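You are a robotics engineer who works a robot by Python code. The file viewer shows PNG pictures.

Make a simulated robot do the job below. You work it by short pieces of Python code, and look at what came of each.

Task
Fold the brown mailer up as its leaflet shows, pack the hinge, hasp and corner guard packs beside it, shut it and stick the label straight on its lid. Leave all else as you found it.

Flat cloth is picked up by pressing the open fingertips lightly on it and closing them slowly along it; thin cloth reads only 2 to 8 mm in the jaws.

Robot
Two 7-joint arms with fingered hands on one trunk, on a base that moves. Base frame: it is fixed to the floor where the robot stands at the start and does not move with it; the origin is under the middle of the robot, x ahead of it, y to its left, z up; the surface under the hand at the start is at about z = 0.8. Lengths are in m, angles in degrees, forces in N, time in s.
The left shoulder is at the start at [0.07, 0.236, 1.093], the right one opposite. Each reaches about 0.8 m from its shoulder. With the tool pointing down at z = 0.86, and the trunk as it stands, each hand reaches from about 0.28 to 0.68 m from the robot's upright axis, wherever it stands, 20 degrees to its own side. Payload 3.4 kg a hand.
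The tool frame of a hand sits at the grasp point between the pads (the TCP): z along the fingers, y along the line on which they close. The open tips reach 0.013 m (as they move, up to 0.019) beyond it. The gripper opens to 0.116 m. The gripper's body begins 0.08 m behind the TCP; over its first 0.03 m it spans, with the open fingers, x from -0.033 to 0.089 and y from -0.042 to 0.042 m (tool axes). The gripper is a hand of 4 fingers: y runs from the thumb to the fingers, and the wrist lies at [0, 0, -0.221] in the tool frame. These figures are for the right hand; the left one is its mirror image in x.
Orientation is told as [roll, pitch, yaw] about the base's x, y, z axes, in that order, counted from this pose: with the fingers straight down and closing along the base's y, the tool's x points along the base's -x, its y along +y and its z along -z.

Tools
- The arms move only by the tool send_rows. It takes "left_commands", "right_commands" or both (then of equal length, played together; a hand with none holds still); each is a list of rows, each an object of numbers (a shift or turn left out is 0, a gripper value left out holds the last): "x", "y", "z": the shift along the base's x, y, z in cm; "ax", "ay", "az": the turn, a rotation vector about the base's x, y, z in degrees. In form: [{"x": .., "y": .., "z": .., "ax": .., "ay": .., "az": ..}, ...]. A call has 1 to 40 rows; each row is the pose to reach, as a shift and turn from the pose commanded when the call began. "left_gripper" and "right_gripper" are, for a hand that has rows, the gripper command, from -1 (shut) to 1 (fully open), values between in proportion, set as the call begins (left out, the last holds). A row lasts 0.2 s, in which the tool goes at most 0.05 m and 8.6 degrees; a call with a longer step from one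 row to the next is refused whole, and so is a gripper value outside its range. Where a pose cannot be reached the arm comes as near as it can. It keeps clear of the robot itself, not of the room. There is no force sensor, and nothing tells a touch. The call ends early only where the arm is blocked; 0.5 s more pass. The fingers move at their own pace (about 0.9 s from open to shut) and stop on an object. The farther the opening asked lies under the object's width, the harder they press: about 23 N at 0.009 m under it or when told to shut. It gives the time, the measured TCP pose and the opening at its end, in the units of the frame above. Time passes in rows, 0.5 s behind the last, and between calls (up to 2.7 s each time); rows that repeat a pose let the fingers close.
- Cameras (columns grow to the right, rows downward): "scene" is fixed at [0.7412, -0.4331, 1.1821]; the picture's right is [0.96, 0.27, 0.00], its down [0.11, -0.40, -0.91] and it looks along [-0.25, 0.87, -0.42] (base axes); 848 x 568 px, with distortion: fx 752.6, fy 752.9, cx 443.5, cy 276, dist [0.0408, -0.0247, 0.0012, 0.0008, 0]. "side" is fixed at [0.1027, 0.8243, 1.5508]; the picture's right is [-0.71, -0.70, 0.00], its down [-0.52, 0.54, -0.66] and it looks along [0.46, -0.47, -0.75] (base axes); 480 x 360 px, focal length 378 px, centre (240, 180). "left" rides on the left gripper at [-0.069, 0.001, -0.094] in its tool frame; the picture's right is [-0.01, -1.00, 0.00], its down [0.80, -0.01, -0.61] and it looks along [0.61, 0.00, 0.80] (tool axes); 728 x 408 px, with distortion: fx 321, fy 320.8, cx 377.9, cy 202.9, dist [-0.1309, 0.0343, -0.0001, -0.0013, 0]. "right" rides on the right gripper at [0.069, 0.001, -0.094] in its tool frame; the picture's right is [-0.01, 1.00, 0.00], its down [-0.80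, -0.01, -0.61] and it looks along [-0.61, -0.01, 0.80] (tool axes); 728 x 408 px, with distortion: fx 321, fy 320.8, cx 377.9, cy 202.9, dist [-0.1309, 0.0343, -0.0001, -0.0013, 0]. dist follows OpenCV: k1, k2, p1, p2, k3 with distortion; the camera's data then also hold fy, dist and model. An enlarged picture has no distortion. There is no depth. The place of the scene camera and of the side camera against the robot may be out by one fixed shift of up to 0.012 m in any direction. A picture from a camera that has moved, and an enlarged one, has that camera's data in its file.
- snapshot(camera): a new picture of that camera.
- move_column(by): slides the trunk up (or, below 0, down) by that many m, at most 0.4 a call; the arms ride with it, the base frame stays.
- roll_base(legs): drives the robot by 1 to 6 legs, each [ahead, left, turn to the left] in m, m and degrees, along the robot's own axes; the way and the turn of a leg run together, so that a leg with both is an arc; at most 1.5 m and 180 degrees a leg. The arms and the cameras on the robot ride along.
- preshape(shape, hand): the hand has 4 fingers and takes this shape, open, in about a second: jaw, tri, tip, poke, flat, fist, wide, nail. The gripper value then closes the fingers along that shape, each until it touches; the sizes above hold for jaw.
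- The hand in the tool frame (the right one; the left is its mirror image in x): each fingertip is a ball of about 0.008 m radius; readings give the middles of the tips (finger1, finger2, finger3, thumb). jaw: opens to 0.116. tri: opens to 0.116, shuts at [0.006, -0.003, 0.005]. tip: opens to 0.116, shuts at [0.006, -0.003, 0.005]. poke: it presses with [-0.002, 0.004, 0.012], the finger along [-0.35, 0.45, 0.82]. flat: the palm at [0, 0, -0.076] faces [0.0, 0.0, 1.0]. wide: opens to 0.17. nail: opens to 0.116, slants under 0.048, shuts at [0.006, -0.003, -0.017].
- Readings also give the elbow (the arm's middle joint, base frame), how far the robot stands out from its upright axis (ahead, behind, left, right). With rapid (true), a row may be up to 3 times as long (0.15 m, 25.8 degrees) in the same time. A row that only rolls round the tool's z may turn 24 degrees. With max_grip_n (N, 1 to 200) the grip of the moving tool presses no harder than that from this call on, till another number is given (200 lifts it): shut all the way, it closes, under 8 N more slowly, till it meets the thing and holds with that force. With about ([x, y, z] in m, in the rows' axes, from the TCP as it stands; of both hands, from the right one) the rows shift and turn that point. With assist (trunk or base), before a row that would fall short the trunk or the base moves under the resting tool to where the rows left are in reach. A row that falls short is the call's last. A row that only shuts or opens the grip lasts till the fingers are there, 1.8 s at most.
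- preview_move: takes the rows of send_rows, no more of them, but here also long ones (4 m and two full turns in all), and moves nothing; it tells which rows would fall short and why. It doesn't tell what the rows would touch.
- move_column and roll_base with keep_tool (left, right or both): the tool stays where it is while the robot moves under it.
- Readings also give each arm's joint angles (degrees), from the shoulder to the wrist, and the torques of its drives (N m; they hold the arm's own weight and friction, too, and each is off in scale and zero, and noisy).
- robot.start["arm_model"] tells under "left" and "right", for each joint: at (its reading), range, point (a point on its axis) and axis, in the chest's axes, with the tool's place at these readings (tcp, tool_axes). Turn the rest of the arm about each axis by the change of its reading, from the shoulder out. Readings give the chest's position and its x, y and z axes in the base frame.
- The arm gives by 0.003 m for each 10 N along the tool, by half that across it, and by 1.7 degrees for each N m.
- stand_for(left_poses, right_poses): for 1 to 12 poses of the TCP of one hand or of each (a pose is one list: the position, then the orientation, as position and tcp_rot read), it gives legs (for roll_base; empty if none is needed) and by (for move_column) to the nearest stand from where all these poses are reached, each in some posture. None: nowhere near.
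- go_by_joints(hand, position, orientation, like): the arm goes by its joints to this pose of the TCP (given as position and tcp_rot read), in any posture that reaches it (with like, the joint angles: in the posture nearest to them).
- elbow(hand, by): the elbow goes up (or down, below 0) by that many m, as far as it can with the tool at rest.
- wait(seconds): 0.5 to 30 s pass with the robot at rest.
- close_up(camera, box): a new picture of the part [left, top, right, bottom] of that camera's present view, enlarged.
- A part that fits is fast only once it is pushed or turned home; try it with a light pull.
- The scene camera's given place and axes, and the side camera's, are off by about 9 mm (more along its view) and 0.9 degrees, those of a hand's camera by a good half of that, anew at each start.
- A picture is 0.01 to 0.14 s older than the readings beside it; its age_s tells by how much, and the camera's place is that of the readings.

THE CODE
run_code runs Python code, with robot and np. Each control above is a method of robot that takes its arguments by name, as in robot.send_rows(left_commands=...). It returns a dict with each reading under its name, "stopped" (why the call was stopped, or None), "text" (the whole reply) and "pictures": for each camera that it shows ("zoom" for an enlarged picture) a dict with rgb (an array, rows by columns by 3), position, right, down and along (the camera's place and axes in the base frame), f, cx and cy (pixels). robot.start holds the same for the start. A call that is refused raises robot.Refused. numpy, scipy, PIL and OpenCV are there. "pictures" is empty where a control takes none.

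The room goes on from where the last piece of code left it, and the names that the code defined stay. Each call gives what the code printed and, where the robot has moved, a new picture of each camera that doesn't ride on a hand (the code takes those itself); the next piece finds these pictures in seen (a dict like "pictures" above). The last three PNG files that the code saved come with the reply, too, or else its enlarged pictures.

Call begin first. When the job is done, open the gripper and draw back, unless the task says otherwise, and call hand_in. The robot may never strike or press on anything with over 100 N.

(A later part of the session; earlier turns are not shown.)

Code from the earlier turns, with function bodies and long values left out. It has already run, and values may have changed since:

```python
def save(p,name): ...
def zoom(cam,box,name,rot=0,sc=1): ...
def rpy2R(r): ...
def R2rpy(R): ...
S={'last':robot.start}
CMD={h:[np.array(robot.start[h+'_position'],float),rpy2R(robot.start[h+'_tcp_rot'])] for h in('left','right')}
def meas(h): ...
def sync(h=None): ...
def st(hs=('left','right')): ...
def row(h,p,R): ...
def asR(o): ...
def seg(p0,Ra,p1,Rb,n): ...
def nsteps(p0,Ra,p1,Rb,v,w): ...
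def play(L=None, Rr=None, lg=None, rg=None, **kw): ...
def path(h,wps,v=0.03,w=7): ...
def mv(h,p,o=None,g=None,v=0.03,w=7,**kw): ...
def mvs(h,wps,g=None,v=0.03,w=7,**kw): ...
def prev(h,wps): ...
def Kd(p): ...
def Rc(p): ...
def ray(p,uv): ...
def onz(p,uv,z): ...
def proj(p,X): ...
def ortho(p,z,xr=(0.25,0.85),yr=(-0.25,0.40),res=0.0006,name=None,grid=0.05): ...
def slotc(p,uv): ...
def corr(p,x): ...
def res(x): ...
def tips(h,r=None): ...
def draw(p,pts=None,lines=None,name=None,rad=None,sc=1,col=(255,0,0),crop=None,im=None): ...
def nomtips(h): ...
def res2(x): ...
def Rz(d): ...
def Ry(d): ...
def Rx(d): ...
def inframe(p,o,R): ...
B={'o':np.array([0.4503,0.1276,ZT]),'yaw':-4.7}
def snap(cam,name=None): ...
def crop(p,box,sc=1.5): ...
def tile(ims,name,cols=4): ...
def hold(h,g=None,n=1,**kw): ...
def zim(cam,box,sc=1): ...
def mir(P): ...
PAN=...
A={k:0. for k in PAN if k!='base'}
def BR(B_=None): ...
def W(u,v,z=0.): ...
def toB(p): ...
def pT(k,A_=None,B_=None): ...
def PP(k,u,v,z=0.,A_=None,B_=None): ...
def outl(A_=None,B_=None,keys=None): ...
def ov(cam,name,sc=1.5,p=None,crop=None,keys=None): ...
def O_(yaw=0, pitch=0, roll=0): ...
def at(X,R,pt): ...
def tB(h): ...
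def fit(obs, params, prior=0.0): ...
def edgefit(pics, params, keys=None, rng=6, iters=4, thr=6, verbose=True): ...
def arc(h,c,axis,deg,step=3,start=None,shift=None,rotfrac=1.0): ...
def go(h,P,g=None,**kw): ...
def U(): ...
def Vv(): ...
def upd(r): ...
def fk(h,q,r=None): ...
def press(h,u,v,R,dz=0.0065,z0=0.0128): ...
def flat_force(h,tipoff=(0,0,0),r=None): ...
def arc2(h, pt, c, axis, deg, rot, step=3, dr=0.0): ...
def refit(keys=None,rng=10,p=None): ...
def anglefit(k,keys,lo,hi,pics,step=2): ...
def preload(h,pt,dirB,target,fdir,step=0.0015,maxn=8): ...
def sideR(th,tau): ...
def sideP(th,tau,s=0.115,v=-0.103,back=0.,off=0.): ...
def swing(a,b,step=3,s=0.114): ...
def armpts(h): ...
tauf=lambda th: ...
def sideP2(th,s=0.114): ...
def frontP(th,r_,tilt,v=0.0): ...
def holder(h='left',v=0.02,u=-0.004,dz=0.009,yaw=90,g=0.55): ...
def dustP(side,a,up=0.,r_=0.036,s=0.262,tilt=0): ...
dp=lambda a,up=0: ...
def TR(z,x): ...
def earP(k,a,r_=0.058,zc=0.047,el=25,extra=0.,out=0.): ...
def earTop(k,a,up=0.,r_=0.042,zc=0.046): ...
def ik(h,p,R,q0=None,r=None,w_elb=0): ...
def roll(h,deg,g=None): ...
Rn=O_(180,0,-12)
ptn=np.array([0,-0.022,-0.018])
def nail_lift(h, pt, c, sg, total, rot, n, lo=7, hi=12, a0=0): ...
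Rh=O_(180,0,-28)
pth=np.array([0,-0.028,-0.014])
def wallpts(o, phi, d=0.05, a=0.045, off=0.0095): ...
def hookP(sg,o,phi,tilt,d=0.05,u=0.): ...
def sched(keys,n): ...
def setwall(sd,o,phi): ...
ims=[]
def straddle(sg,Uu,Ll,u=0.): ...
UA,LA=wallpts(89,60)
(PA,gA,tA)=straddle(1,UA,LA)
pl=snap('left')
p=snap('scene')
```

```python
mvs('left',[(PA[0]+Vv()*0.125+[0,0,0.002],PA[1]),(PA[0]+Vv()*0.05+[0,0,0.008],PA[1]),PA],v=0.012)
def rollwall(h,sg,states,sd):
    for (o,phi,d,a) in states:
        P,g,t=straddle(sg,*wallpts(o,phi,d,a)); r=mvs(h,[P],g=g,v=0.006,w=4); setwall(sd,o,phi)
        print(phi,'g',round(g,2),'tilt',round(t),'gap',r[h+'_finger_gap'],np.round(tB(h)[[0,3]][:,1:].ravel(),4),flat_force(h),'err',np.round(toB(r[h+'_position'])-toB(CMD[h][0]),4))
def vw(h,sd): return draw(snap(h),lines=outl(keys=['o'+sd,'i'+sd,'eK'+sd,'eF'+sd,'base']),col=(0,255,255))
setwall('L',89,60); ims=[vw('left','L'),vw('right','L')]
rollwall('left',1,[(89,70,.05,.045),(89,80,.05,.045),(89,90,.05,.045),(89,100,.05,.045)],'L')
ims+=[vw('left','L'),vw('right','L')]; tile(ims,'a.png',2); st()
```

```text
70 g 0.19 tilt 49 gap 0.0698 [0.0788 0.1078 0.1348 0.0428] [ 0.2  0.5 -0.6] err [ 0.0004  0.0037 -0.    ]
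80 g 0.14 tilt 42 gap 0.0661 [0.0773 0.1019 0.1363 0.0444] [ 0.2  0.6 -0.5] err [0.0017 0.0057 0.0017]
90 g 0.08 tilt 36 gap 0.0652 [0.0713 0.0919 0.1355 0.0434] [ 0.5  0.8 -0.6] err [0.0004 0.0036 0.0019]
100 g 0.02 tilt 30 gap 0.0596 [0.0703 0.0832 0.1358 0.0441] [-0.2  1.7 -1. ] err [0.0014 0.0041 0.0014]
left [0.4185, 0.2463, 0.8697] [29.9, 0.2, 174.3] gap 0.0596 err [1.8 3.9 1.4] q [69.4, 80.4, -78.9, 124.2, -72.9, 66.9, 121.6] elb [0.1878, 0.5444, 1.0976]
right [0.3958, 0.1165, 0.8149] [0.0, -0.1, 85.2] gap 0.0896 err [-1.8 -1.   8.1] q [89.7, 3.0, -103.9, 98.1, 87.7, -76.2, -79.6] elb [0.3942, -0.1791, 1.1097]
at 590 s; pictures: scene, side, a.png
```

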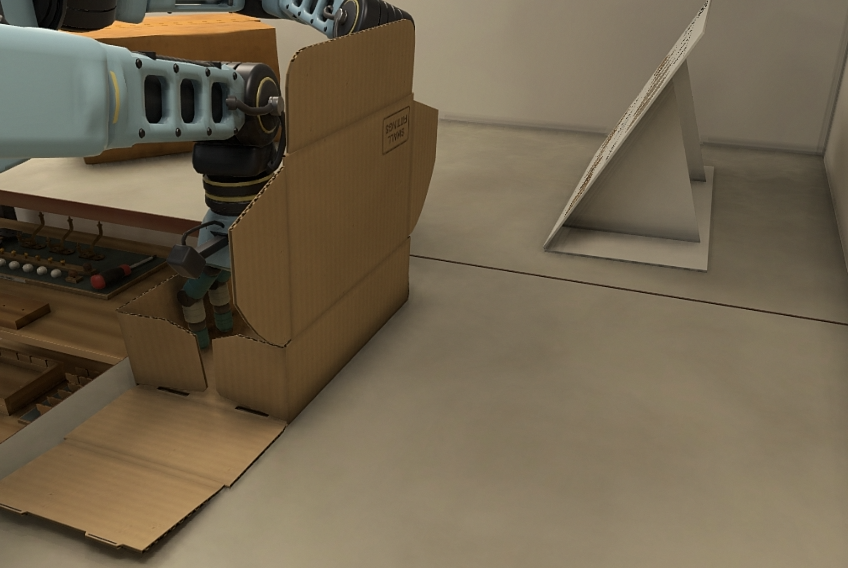

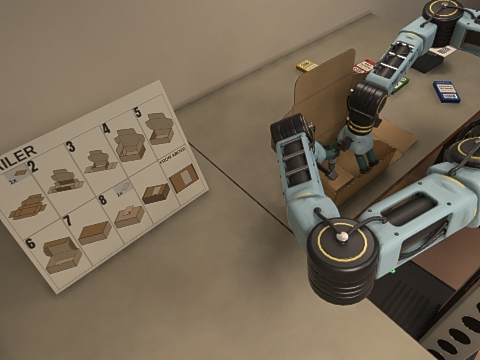

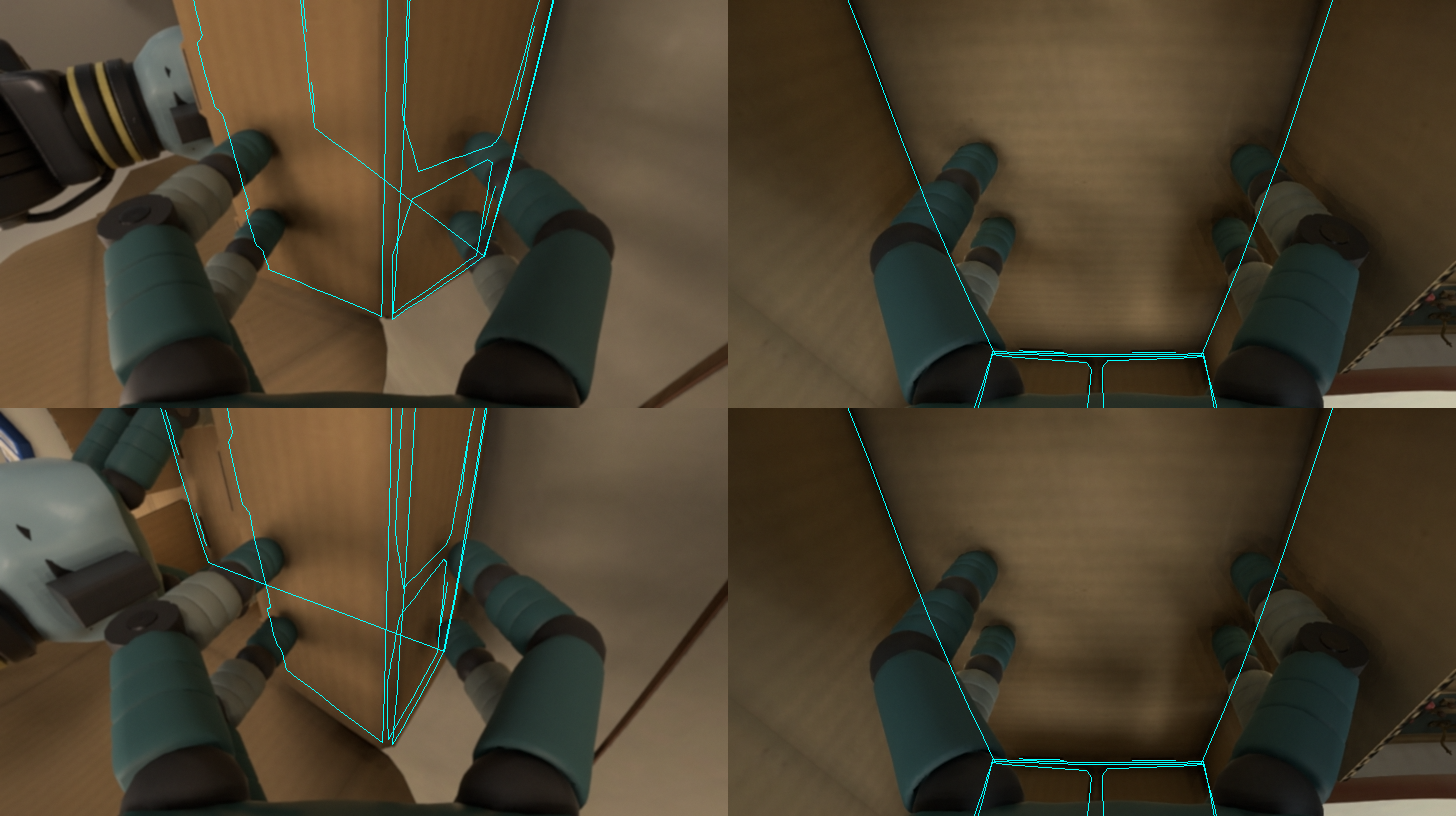

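```python
OFF=np.array([-0.001,-0.0035,-0.001])
def rollwall(h,sg,states,sd,off=np.zeros(3)):
    for (o,phi,d,a) in states:
        P,g,t=straddle(sg,*wallpts(o,phi,d,a)); r=mvs(h,[(P[0]+Rz(B['yaw'])@off,P[1])],g=g,v=0.006,w=4); setwall(sd,o,phi)
        print(phi,'g',round(g,2),'tilt',round(t),'gap',r[h+'_finger_gap'],np.round(tB(h)[[0,3]][:,1:].ravel(),4),flat_force(h),'err',np.round(toB(r[h+'_position'])-toB(P[0]),4))
rollwall('left',1,[(89,110,.05,.044),(89,120,.05,.042),(89,130,.049,.04),(89,140,.048,.037),(89,150,.047,.034)],'L',OFF)
ims=[vw('left','L'),vw('right','L')]
rollwall('left',1,[(89,158,.046,.032),(89,165,.046,.031)],'L',OFF)
ims+=[vw('left','L'),vw('right','L')]; tile(ims,'a.png',2); zim('right',(240,300,520,408),1.8).save('b.png')
```

```text
110 g -0.05 tilt 24 gap 0.0557 [0.0657 0.074  0.1305 0.0435] [ 0.   0.6 -0.3] err [-0.0007 -0.0011  0.0021]
120 g -0.12 tilt 19 gap 0.0464 [0.0725 0.0636 0.1295 0.0431] [-1.7 -2.1  0.7] err [-0.0003  0.0013  0.0013]
130 g -0.22 tilt 15 gap 0.0415 [0.0763 0.0545 0.1305 0.0411] [ 1.1 -2.1  0.5] err [0.0006 0.0008 0.0011]
140 g -0.32 tilt 12 gap 0.0342 [0.0871 0.0501 0.1294 0.0413] [ 0.4 -6.6  1.4] err [-0.0007  0.0018  0.0027]
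150 g -0.44 tilt 10 gap 0.03 [0.0956 0.0438 0.1296 0.0377] [-0.1 -8.1  1.4] err [0.0001 0.0028 0.0024]
158 g -0.54 tilt 9 gap 0.029 [0.0957 0.0409 0.1323 0.0368] [-0.4 -4.5  0.7] err [0.001  0.0023 0.0027]
165 g -0.63 tilt 7 gap 0.0225 [0.1035 0.038  0.1292 0.035 ] [-2.  -7.9  0.9] err [-0.0004  0.0025  0.0021]
at 596 s; pictures: scene, side, a.png, b.png
```

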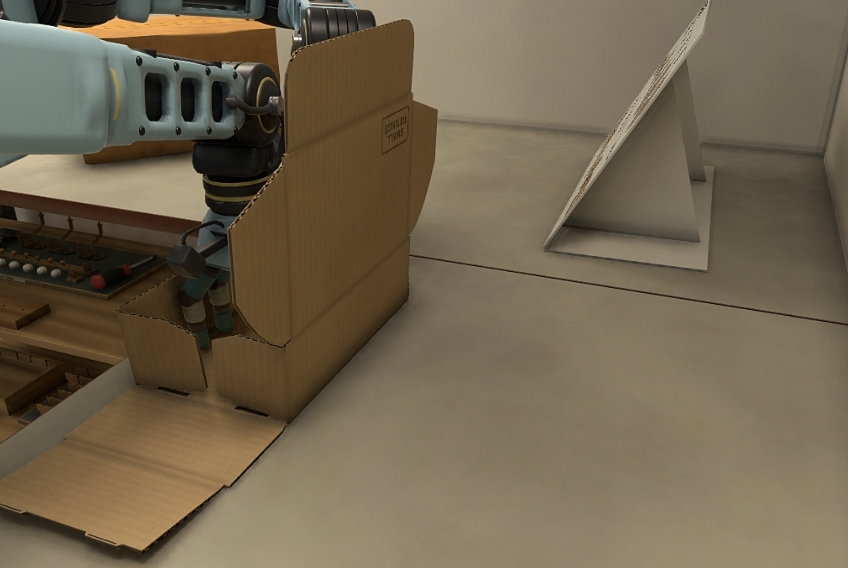

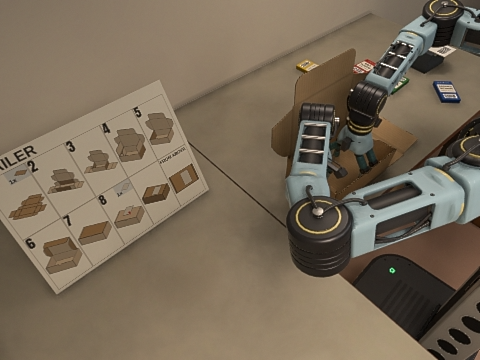

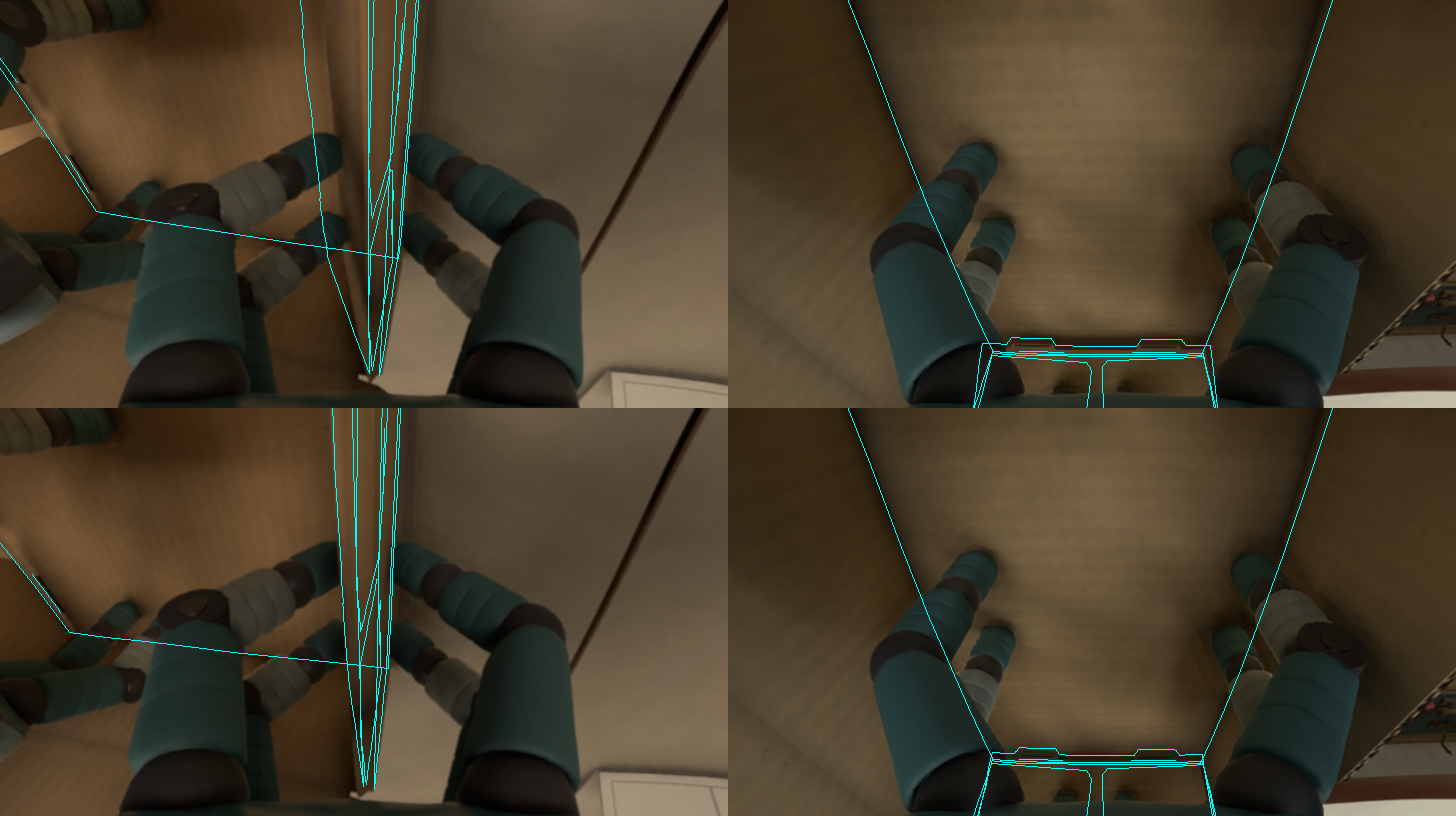

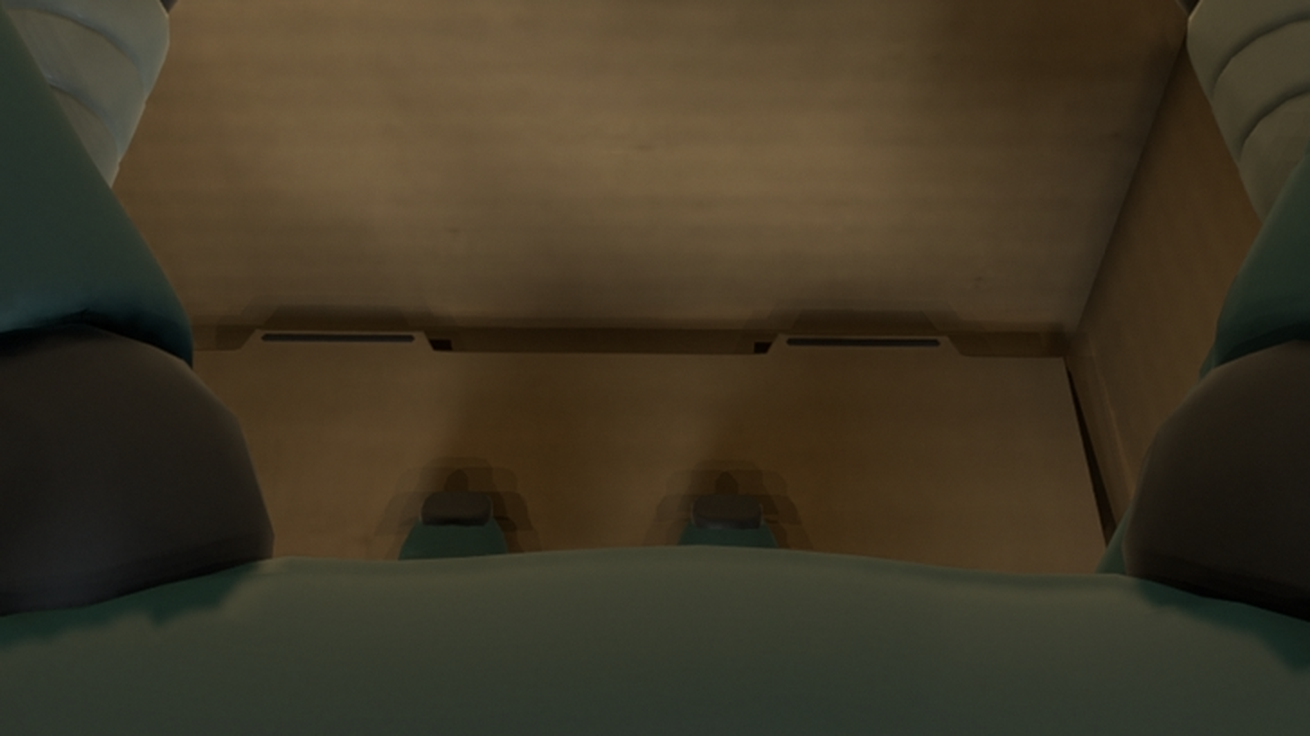

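```python
P=(at(W(0,0.1165,0.033),O_(180),[0,0,0.005]),O_(180))
r=mvs('left',[P],g=-1,v=0.003,w=2.5,max_grip_n=23); hold('left',None,2); print(r['left_finger_gap'],tB('left'),flat_force('left'))
zim('right',(240,300,520,408),1.8).save('a.png')
r=mv('left',CMD['left'][0]+[0,0,-0.005],v=0.002); print(r['left_finger_gap'],tB('left'),flat_force('left'))
zim('right',(240,300,520,408),1.8).save('b.png'); snap('left','c.png')
```

```text
0.0196 [[-0.0176  0.1088  0.0347]
 [ 0.0198  0.1084  0.0353]
 [ 0.0205  0.1288  0.0358]
 [-0.018   0.1287  0.0352]] [ 1.5  3.9 -0. ]
0.0193 [[-0.0201  0.1102  0.0355]
 [ 0.0185  0.1098  0.0352]
 [ 0.0191  0.1302  0.0357]
 [-0.0201  0.1299  0.0363]] [0.5 1.6 0. ]
at 599 s; pictures: scene, side, a.png, b.png, c.png
```

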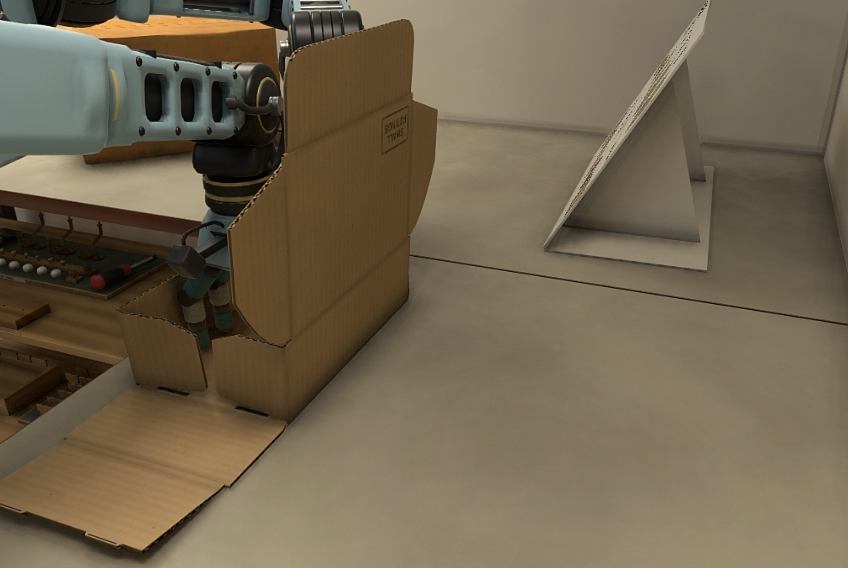

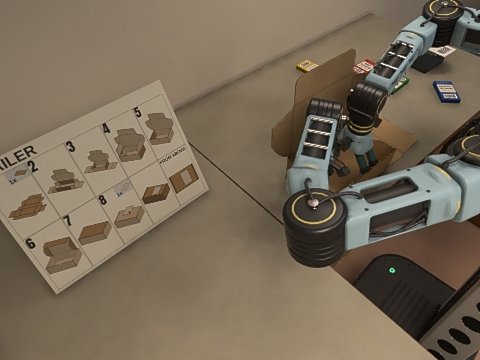

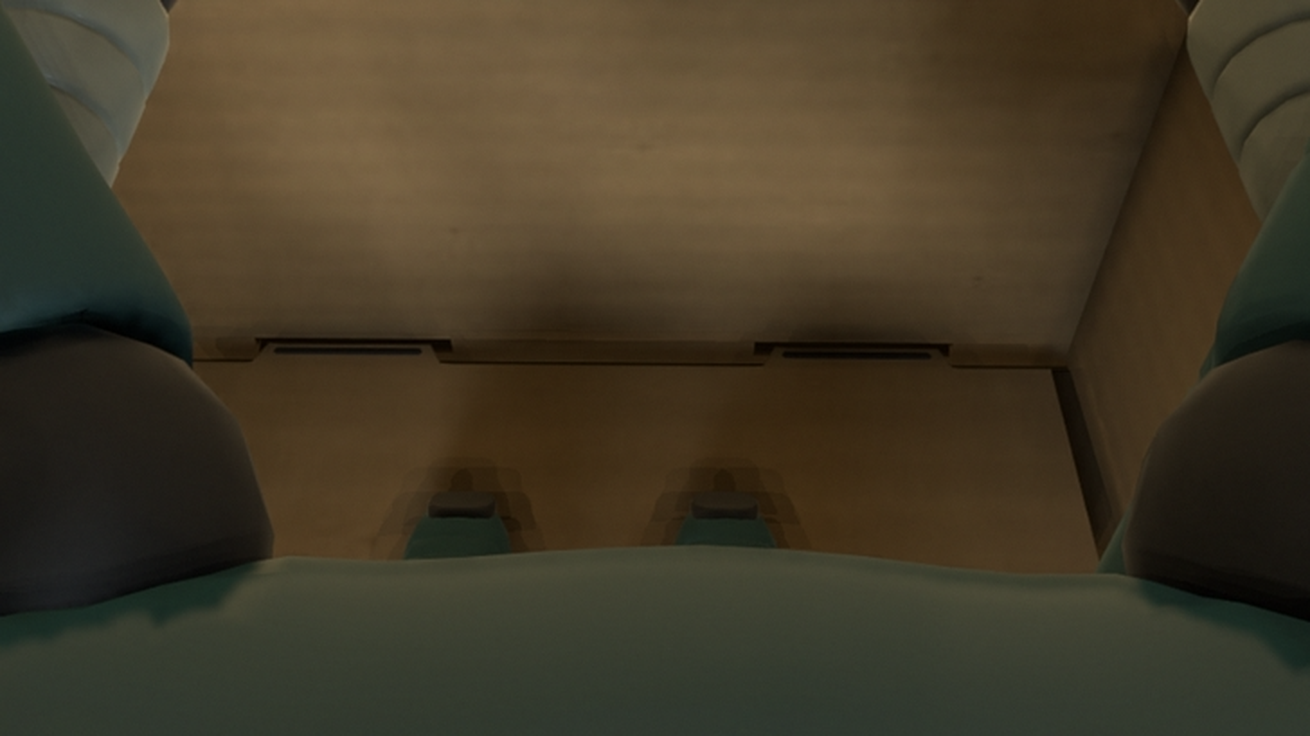

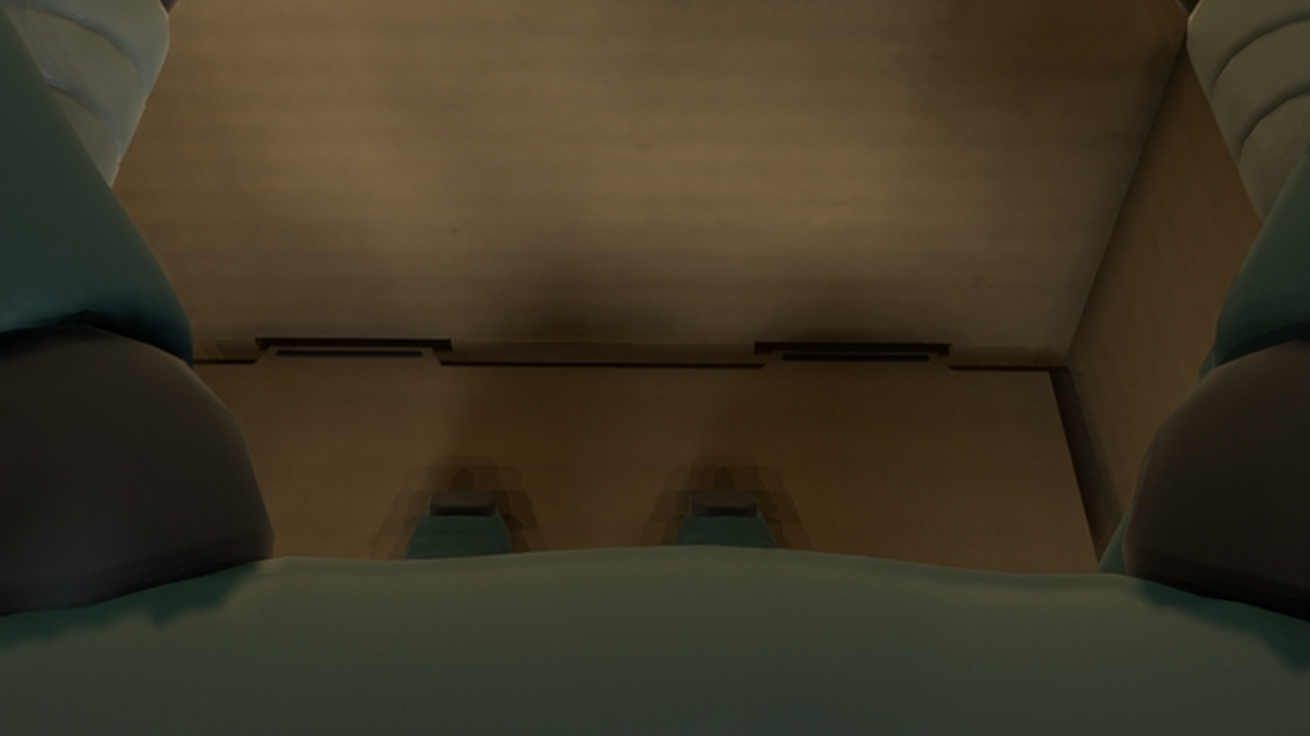

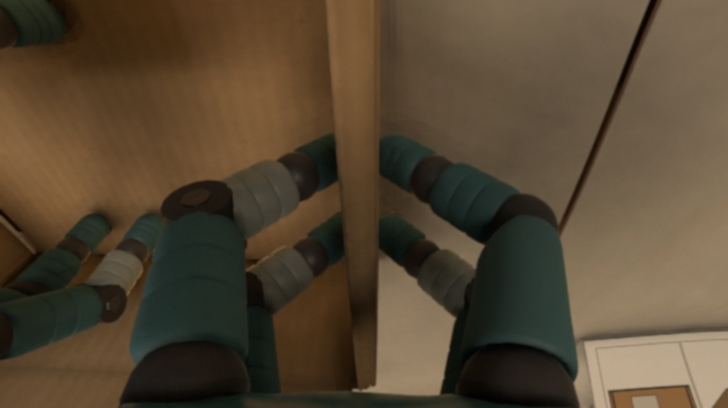

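```python
r=mv('left',CMD['left'][0]+[0,0,-0.005],v=0.002); print(r['left_finger_gap'],tB('left')[[0,3]].ravel(),flat_force('left'),r['left_joint torques'])
ims=[zim('right',(270,340,490,400),1.5)]
zim('left',(300,300,420,408),1.5).save('b.png')
sync('left')
r=hold('left',-0.55,3); print(r['left_finger_gap'],tB('left')[[0,3]].ravel(),flat_force('left'))
ims.append(zim('right',(270,340,490,400),1.5)); tile(ims,'a.png',1); snap('left','c.png')
```

```text
0.0197 [-0.0199  0.1086  0.0346 -0.0198  0.1283  0.0355] [ 1.7 -0.3  0. ] [3.22, 1.45, 0.95, -0.06, -0.28, -0.26, -0.16]
0.0247 [-0.0179  0.1059  0.0295 -0.0182  0.1321  0.0291] [0.5 1.9 0. ]
at 601 s; pictures: scene, side, b.png, a.png, c.png
```

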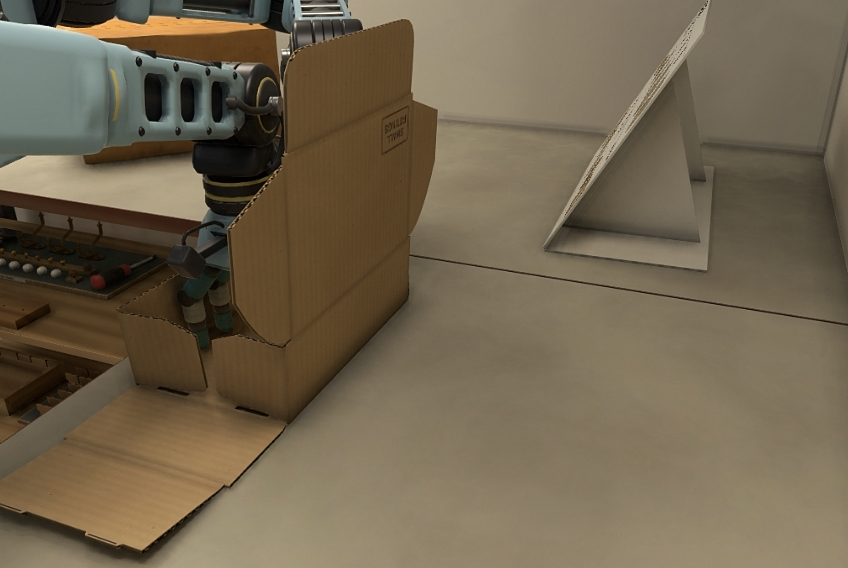

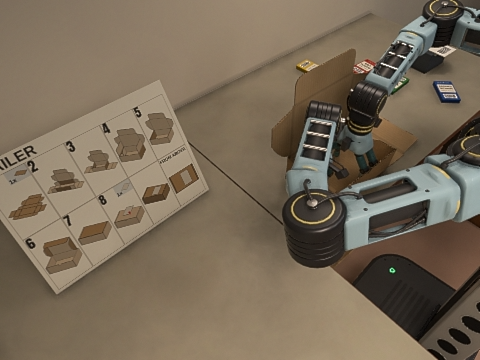

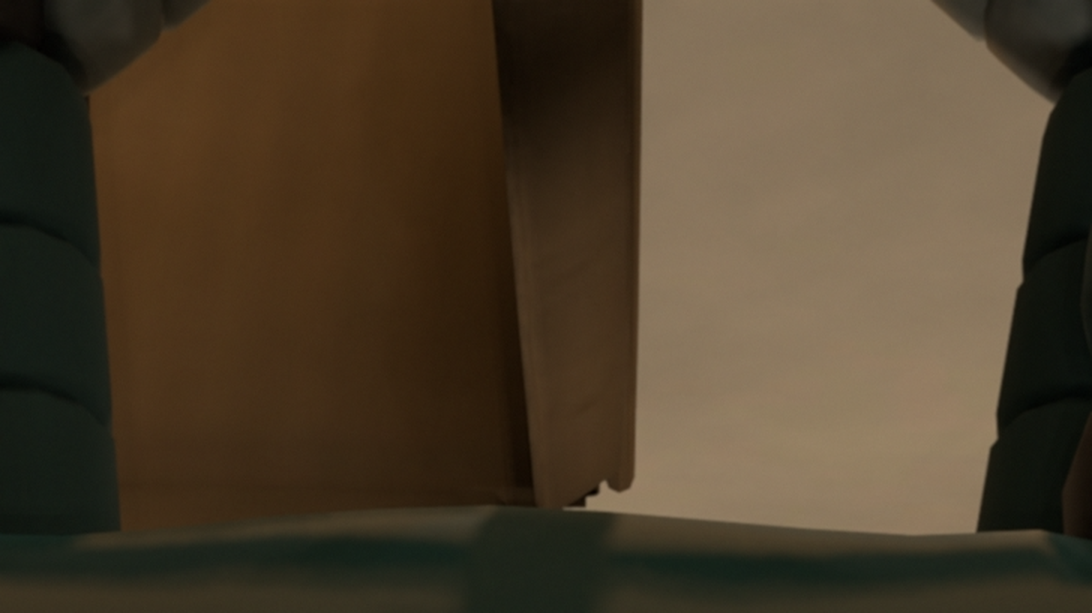

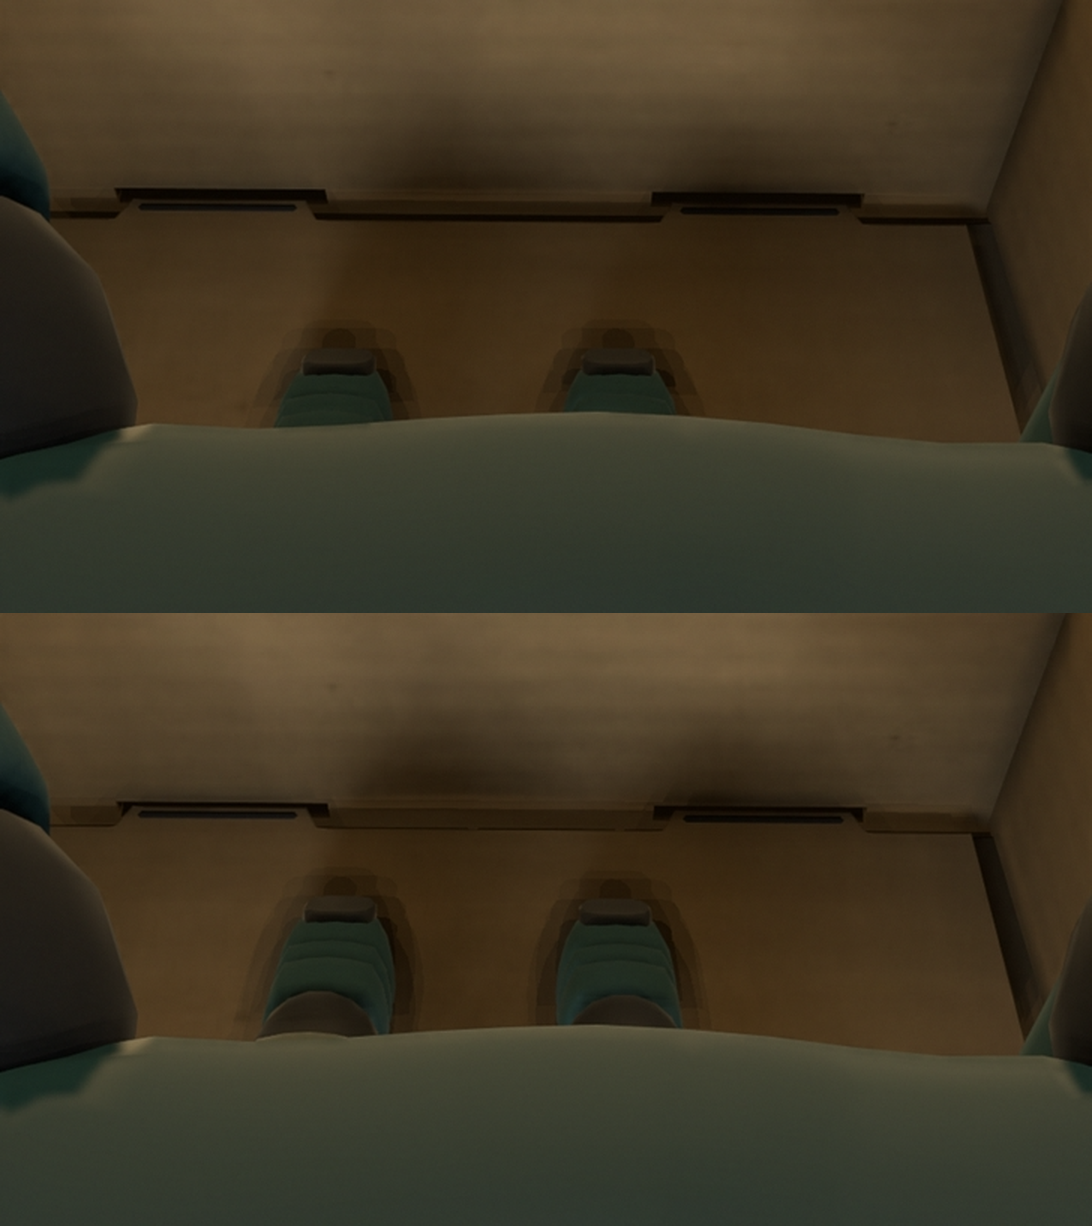

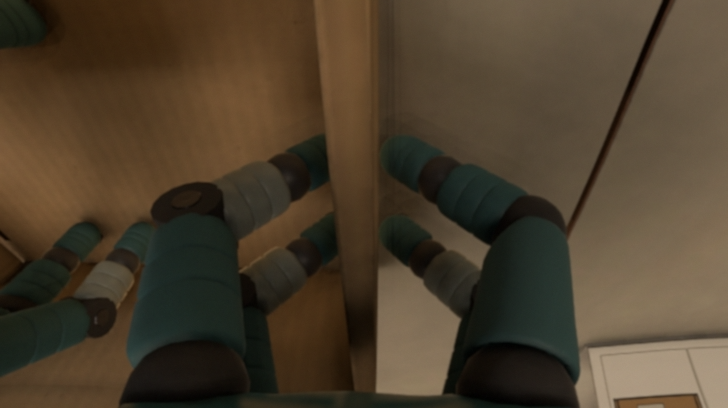

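```python
CMD['left']=[P[0]+np.array([0,0,-0.010]),P[1]]
ims=[]
for g in (-0.4,-0.2):
    r=hold('left',g,2); print(r['left_finger_gap'],tB('left')[[0,3]].ravel(),flat_force('left'))
    ims.append(zim('right',(270,330,490,400),1.5))
tile(ims,'a.png',1); snap('left','c.png'); st()
```

```text
0.0337 [-0.0182  0.0925  0.0251 -0.0184  0.1446  0.0245] [0.1 1.4 0. ]
0.0463 [-0.0181  0.0883  0.0251 -0.0181  0.151   0.0239] [ 0.1  0.7 -0. ]
left [0.4195, 0.2608, 0.8318] [0.3, 0.0, 174.2] gap 0.0463 err [1.3 3.2 1.8] q [72.6, 65.7, -85.4, 127.8, -102.6, 85.3, 146.5] elb [0.2514, 0.5146, 1.0855]
right [0.3958, 0.1165, 0.8149] [0.1, -0.1, 85.1] gap 0.0894 err [-1.8 -1.   8.1] q [89.3, 2.8, -104.3, 97.9, 87.2, -75.7, -79.5] elb [0.3965, -0.1794, 1.1108]
at 604 s; pictures: scene, side, a.png, c.png
```

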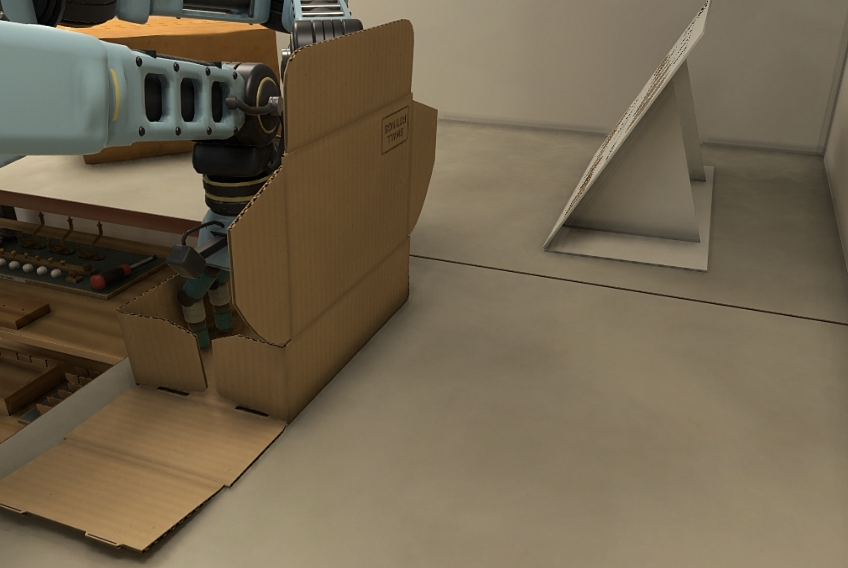

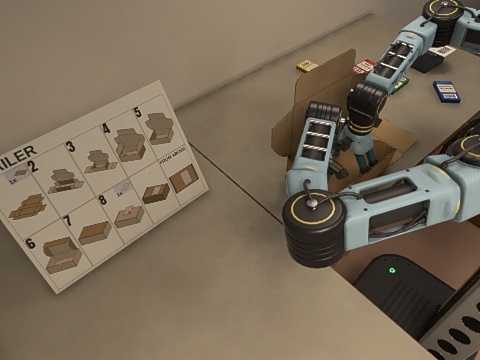

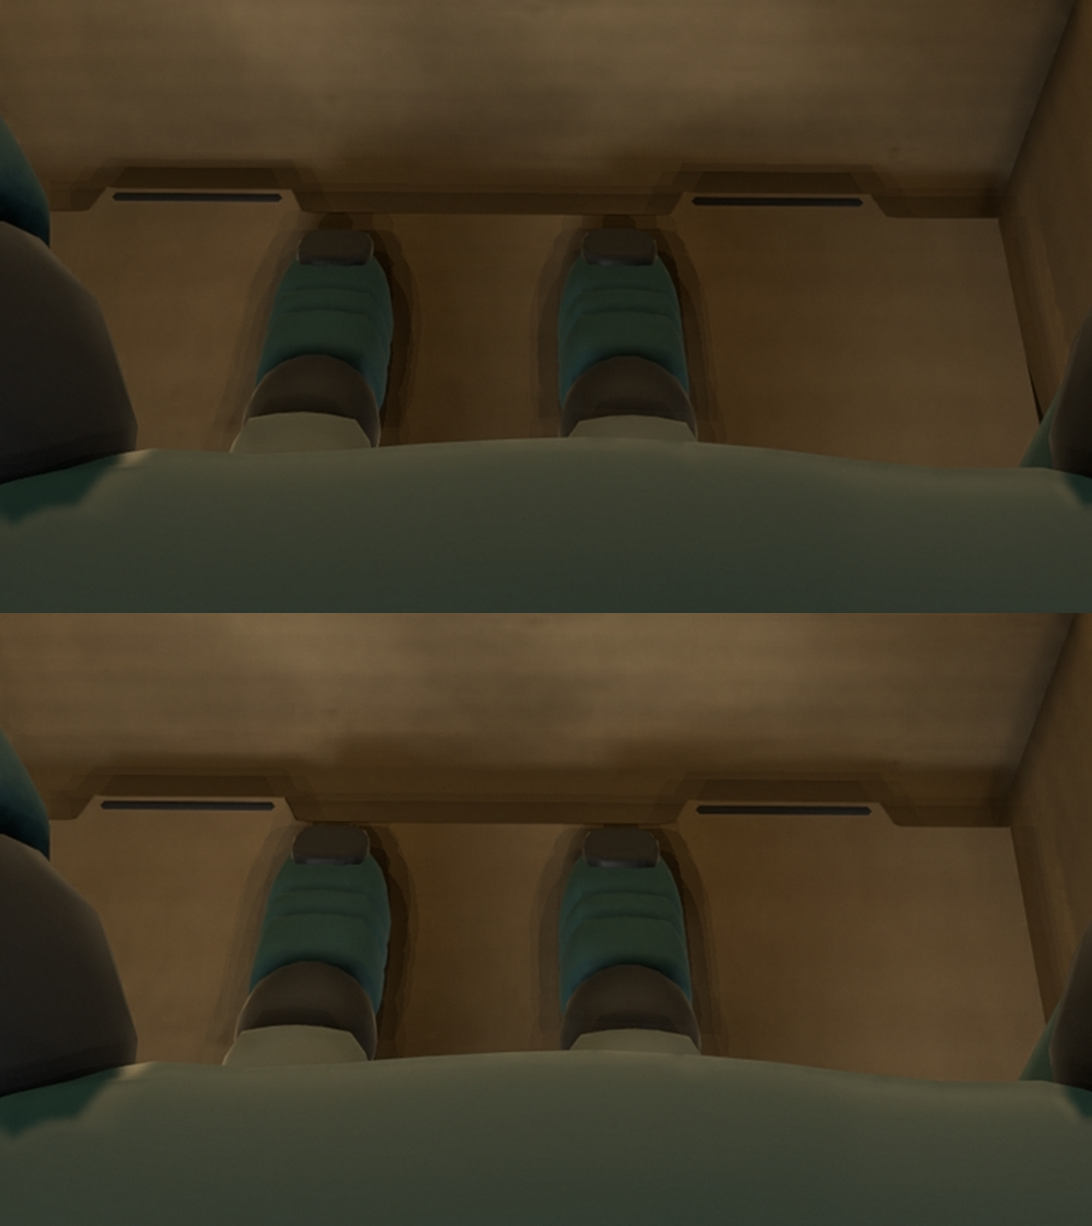

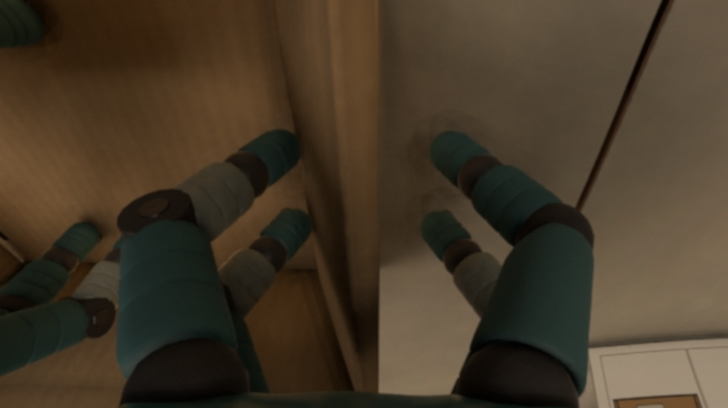

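```python
a=snap('scene','s_scene.png'); b=snap('right','s_right.png'); c=snap('left','s_left.png')
print(S['last']['text'])
```

```text
time_s: 603.7
left_position: [0.4195, 0.2608, 0.8318]
left_tcp_rot: [0.3, 0.0, 174.2]
left_finger_gap: 0.0463
left_shape: jaw
left_fingertips: [[-0.0189, 0.0316, 0.0049], [0.019, 0.0318, 0.004], [0.0189, -0.0306, 0.0039], [-0.0194, -0.0311, 0.0057]]
left_joint angles: [72.6, 65.7, -85.4, 127.8, -102.6, 85.3, 146.5]
left_joint torques: [7.98, 1.38, 5.43, 0.95, -0.1, 0.11, -0.05]
left_elbow: [0.2514, 0.5146, 1.0855]
right_position: [0.3958, 0.1165, 0.8149]
right_tcp_rot: [0.1, -0.1, 85.1]
right_finger_gap: 0.0894
right_shape: jaw
right_fingertips: [[0.0189, 0.0531, 0.005], [-0.0197, 0.0535, 0.0048], [-0.0198, -0.0529, 0.0042], [0.0195, -0.053, 0.004]]
right_joint angles: [89.3, 2.8, -104.3, 97.9, 87.2, -75.7, -79.5]
right_joint torques: [6.25, -1.16, -1.31, 0.64, -0.09, 0.16, 0.01]
right_elbow: [0.3965, -0.1794, 1.1108]
left joints allow a turn about the tool's z of: [320.0, -20.0]
trunk travel left (down, up): [-0.629, 0.311]
robot x, y, heading: [0.0573, 0.0398, 0.3]
stands out: [0.417, 0.263, 0.538, 0.296]
chest position: [0.0499, 0.042, 1.1228]
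chest axes: [[1.0, 0.0012, -0.0007], [-0.0012, 1.0, -0.0006], [0.0007, 0.0006, 1.0]]
at 604 s; pictures: s_scene.png, s_right.png, s_left.png
```

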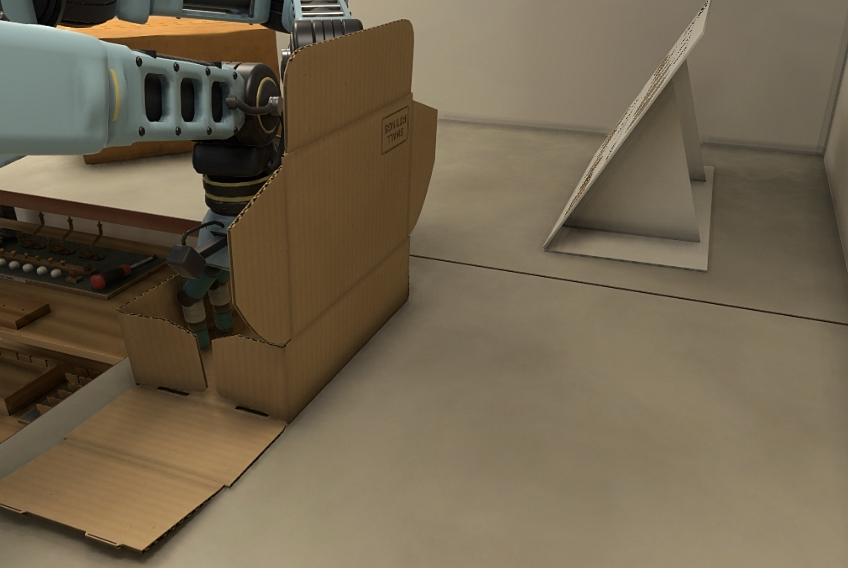

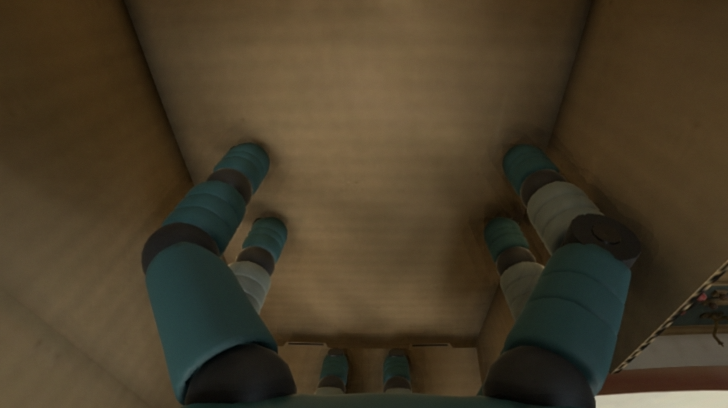

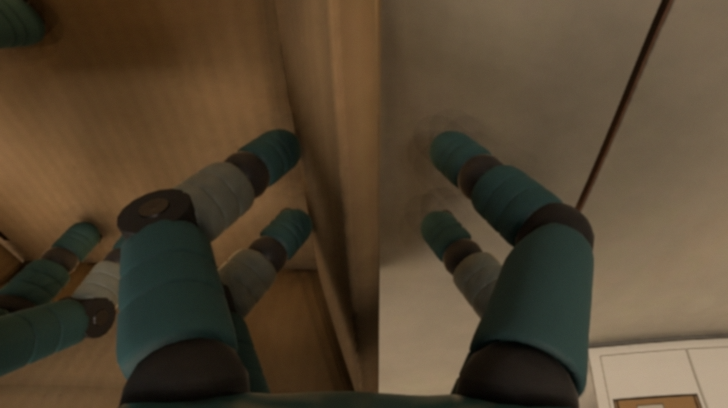

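```python
print(PAN)
i0=zim('right',(260,320,500,408)); s0=zim('side',(150,100,330,235))
i0.save('a.png'); s0.save('b.png'); print(i0.size,s0.size)
snap('side','c.png')
```

```text
{'base': (None, None, None, [(-0.077, -0.121), (-0.077, 0.121), (0.077, 0.121), (0.077, -0.121)]), 'F': ('base', (-0.077, 0), (0, 1, 0), [(-0.077, -0.118), (-0.153, -0.118), (-0.153, -0.01), (-0.143, 0), (-0.153, 0.01), (-0.153, 0.118), (-0.077, 0.118)]), 'K': ('base', (0.077, 0), (0, -1, 0), [(0.077, -0.118), (0.1525, -0.118), (0.1525, 0.118), (0.077, 0.118)]), 'lid': ('K', (0.1525, 0), (0, -1, 0), [(0.1525, -0.111), (0.302, -0.111), (0.302, 0.111), (0.1525, 0.111)]), 'T': ('lid', (0.302, 0), (0, -1, 0), [(0.302, -0.106), (0.352, -0.106), (0.366, -0.1), (0.372, -0.086), (0.372, 0.086), (0.366, 0.1), (0.352, 0.106), (0.302, 0.106)]), 'eFL': ('F', (0, 0.118), (1, 0, 0), [(-0.081, 0.118), (-0.081, 0.188), (-0.086, 0.192), (-0.135, 0.192), (-0.147, 0.165), (-0.15, 0.118)]), 'eKL': ('K', (0, 0.118), (1, 0, 0), [(0.081, 0.118), (0.081, 0.188), (0.086, 0.192), (0.135, 0.192), (0.147, 0.165), (0.15, 0.118)]), 'dL': ('lid', (0, 0.111), (1, 0, 0), [(0.156, 0.111), (0.157, 0.122), (0.165, 0.139), (0.184, 0.157), (0.219, 0.177), (0.273, 0.177), (0.296, 0.111)]), 'oL': ('base', (0, 0.121), (1, 0, 0), [(-0.0785, 0.121), (-0.0785, 0.197), (0.0785, 0.197), (0.0785, 0.121)]), 'sL': ('oL', (0, 0.197), (1, 0, 0), [(-0.0745, 0.197), (-0.0745, 0.204), (0.0745, 0.204), (0.0745, 0.197)]), 'iL': ('sL', (0, 0.204), (1, 0, 0), [(-0.0745, 0.204), (-0.0715, 0.277), (-0.056, 0.277), (-0.053, 0.281), (-0.028, 0.281), (-0.025, 0.277), (0.025, 0.277), (0.028, 0.281), (0.053, 0.281), (0.056, 0.277), (0.0715, 0.277), (0.0745, 0.204)]), 'eFR': ('F', (0, -0.118), (-1, 0, 0), [(-0.081, -0.118), (-0.081, -0.188), (-0.086, -0.192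), (-0.135, -0.192), (-0.147, -0.165), (-0.15, -0.118)]), 'eKR': ('K', (0, -0.118), (-1, 0, 0), [(0.081, -0.118), (0.081, -0.188), (0.086, -0.192), (0.135, -0.192), (0.147, -0.165), (0.15, -0.118)]), 'dR': ('lid', (0, -0.111), (-1, 0, 0), [(0.156, -0.111), (0.157, -0.122), (0.165, -0.139), (0.184, -0.157), (0.219, -0.177), (0.273, -0.177), (0.296, -0.111)]), 'oR': ('base', (0, -0.121), (-1, 0, 0), [(-0.0785, -0.121), (-0.0785, -0.197), (0.0785, -0.197), (0.0785, -0.121)]), 'sR': ('oR', (0, -0.197), (-1, 0, 0), [(-0.0745, -0.197), (-0.0745, -0.204), (0.0745, -0.204), (0.0745, -0.197)]), 'iR': ('sR', (0, -0.204), (-1, 0, 0), [(-0.0745, -0.204), (-0.0715, -0.277), (-0.056, -0.277), (-0.053, -0.281), (-0.028, -0.281), (-0.025, -0.277), (0.025, -0.277), (0.028, -0.281), (0.053, -0.281), (0.056, -0.277), (0.0715, -0.277), (0.0745, -0.204)])}
(728, 409) (480, 360)
at 604 s; pictures: a.png, b.png, c.png
```

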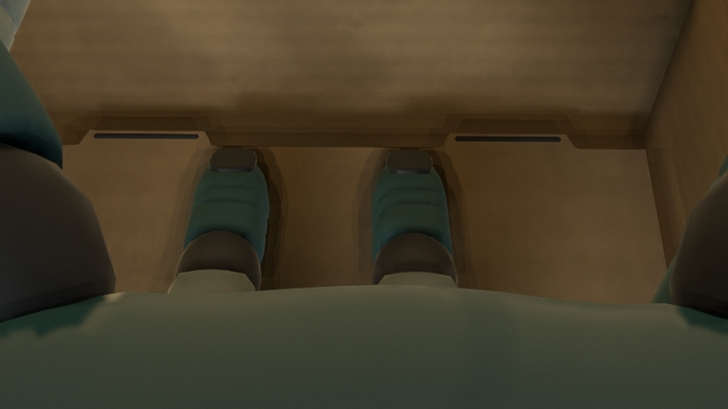

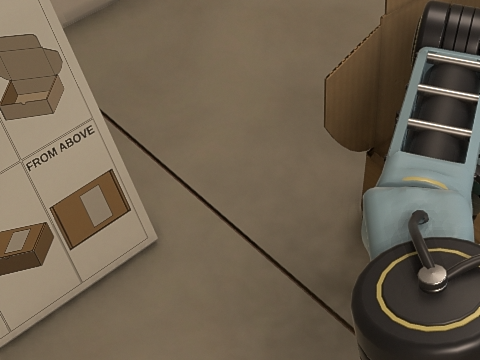

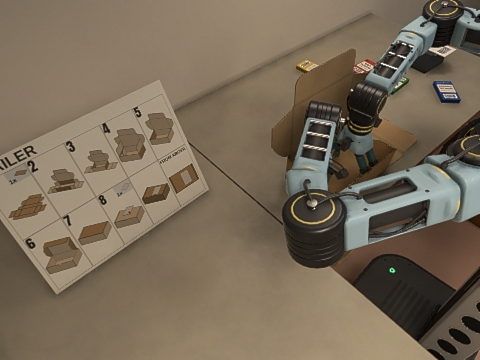

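```python
zim('scene',(50,490,190,568)).save('a.png'); zim('scene',(140,360,300,440)).save('b.png'); zim('right',(275,330,345,370)).save('c.png')
```

```text
at 604 s; pictures: a.png, b.png, c.png
```

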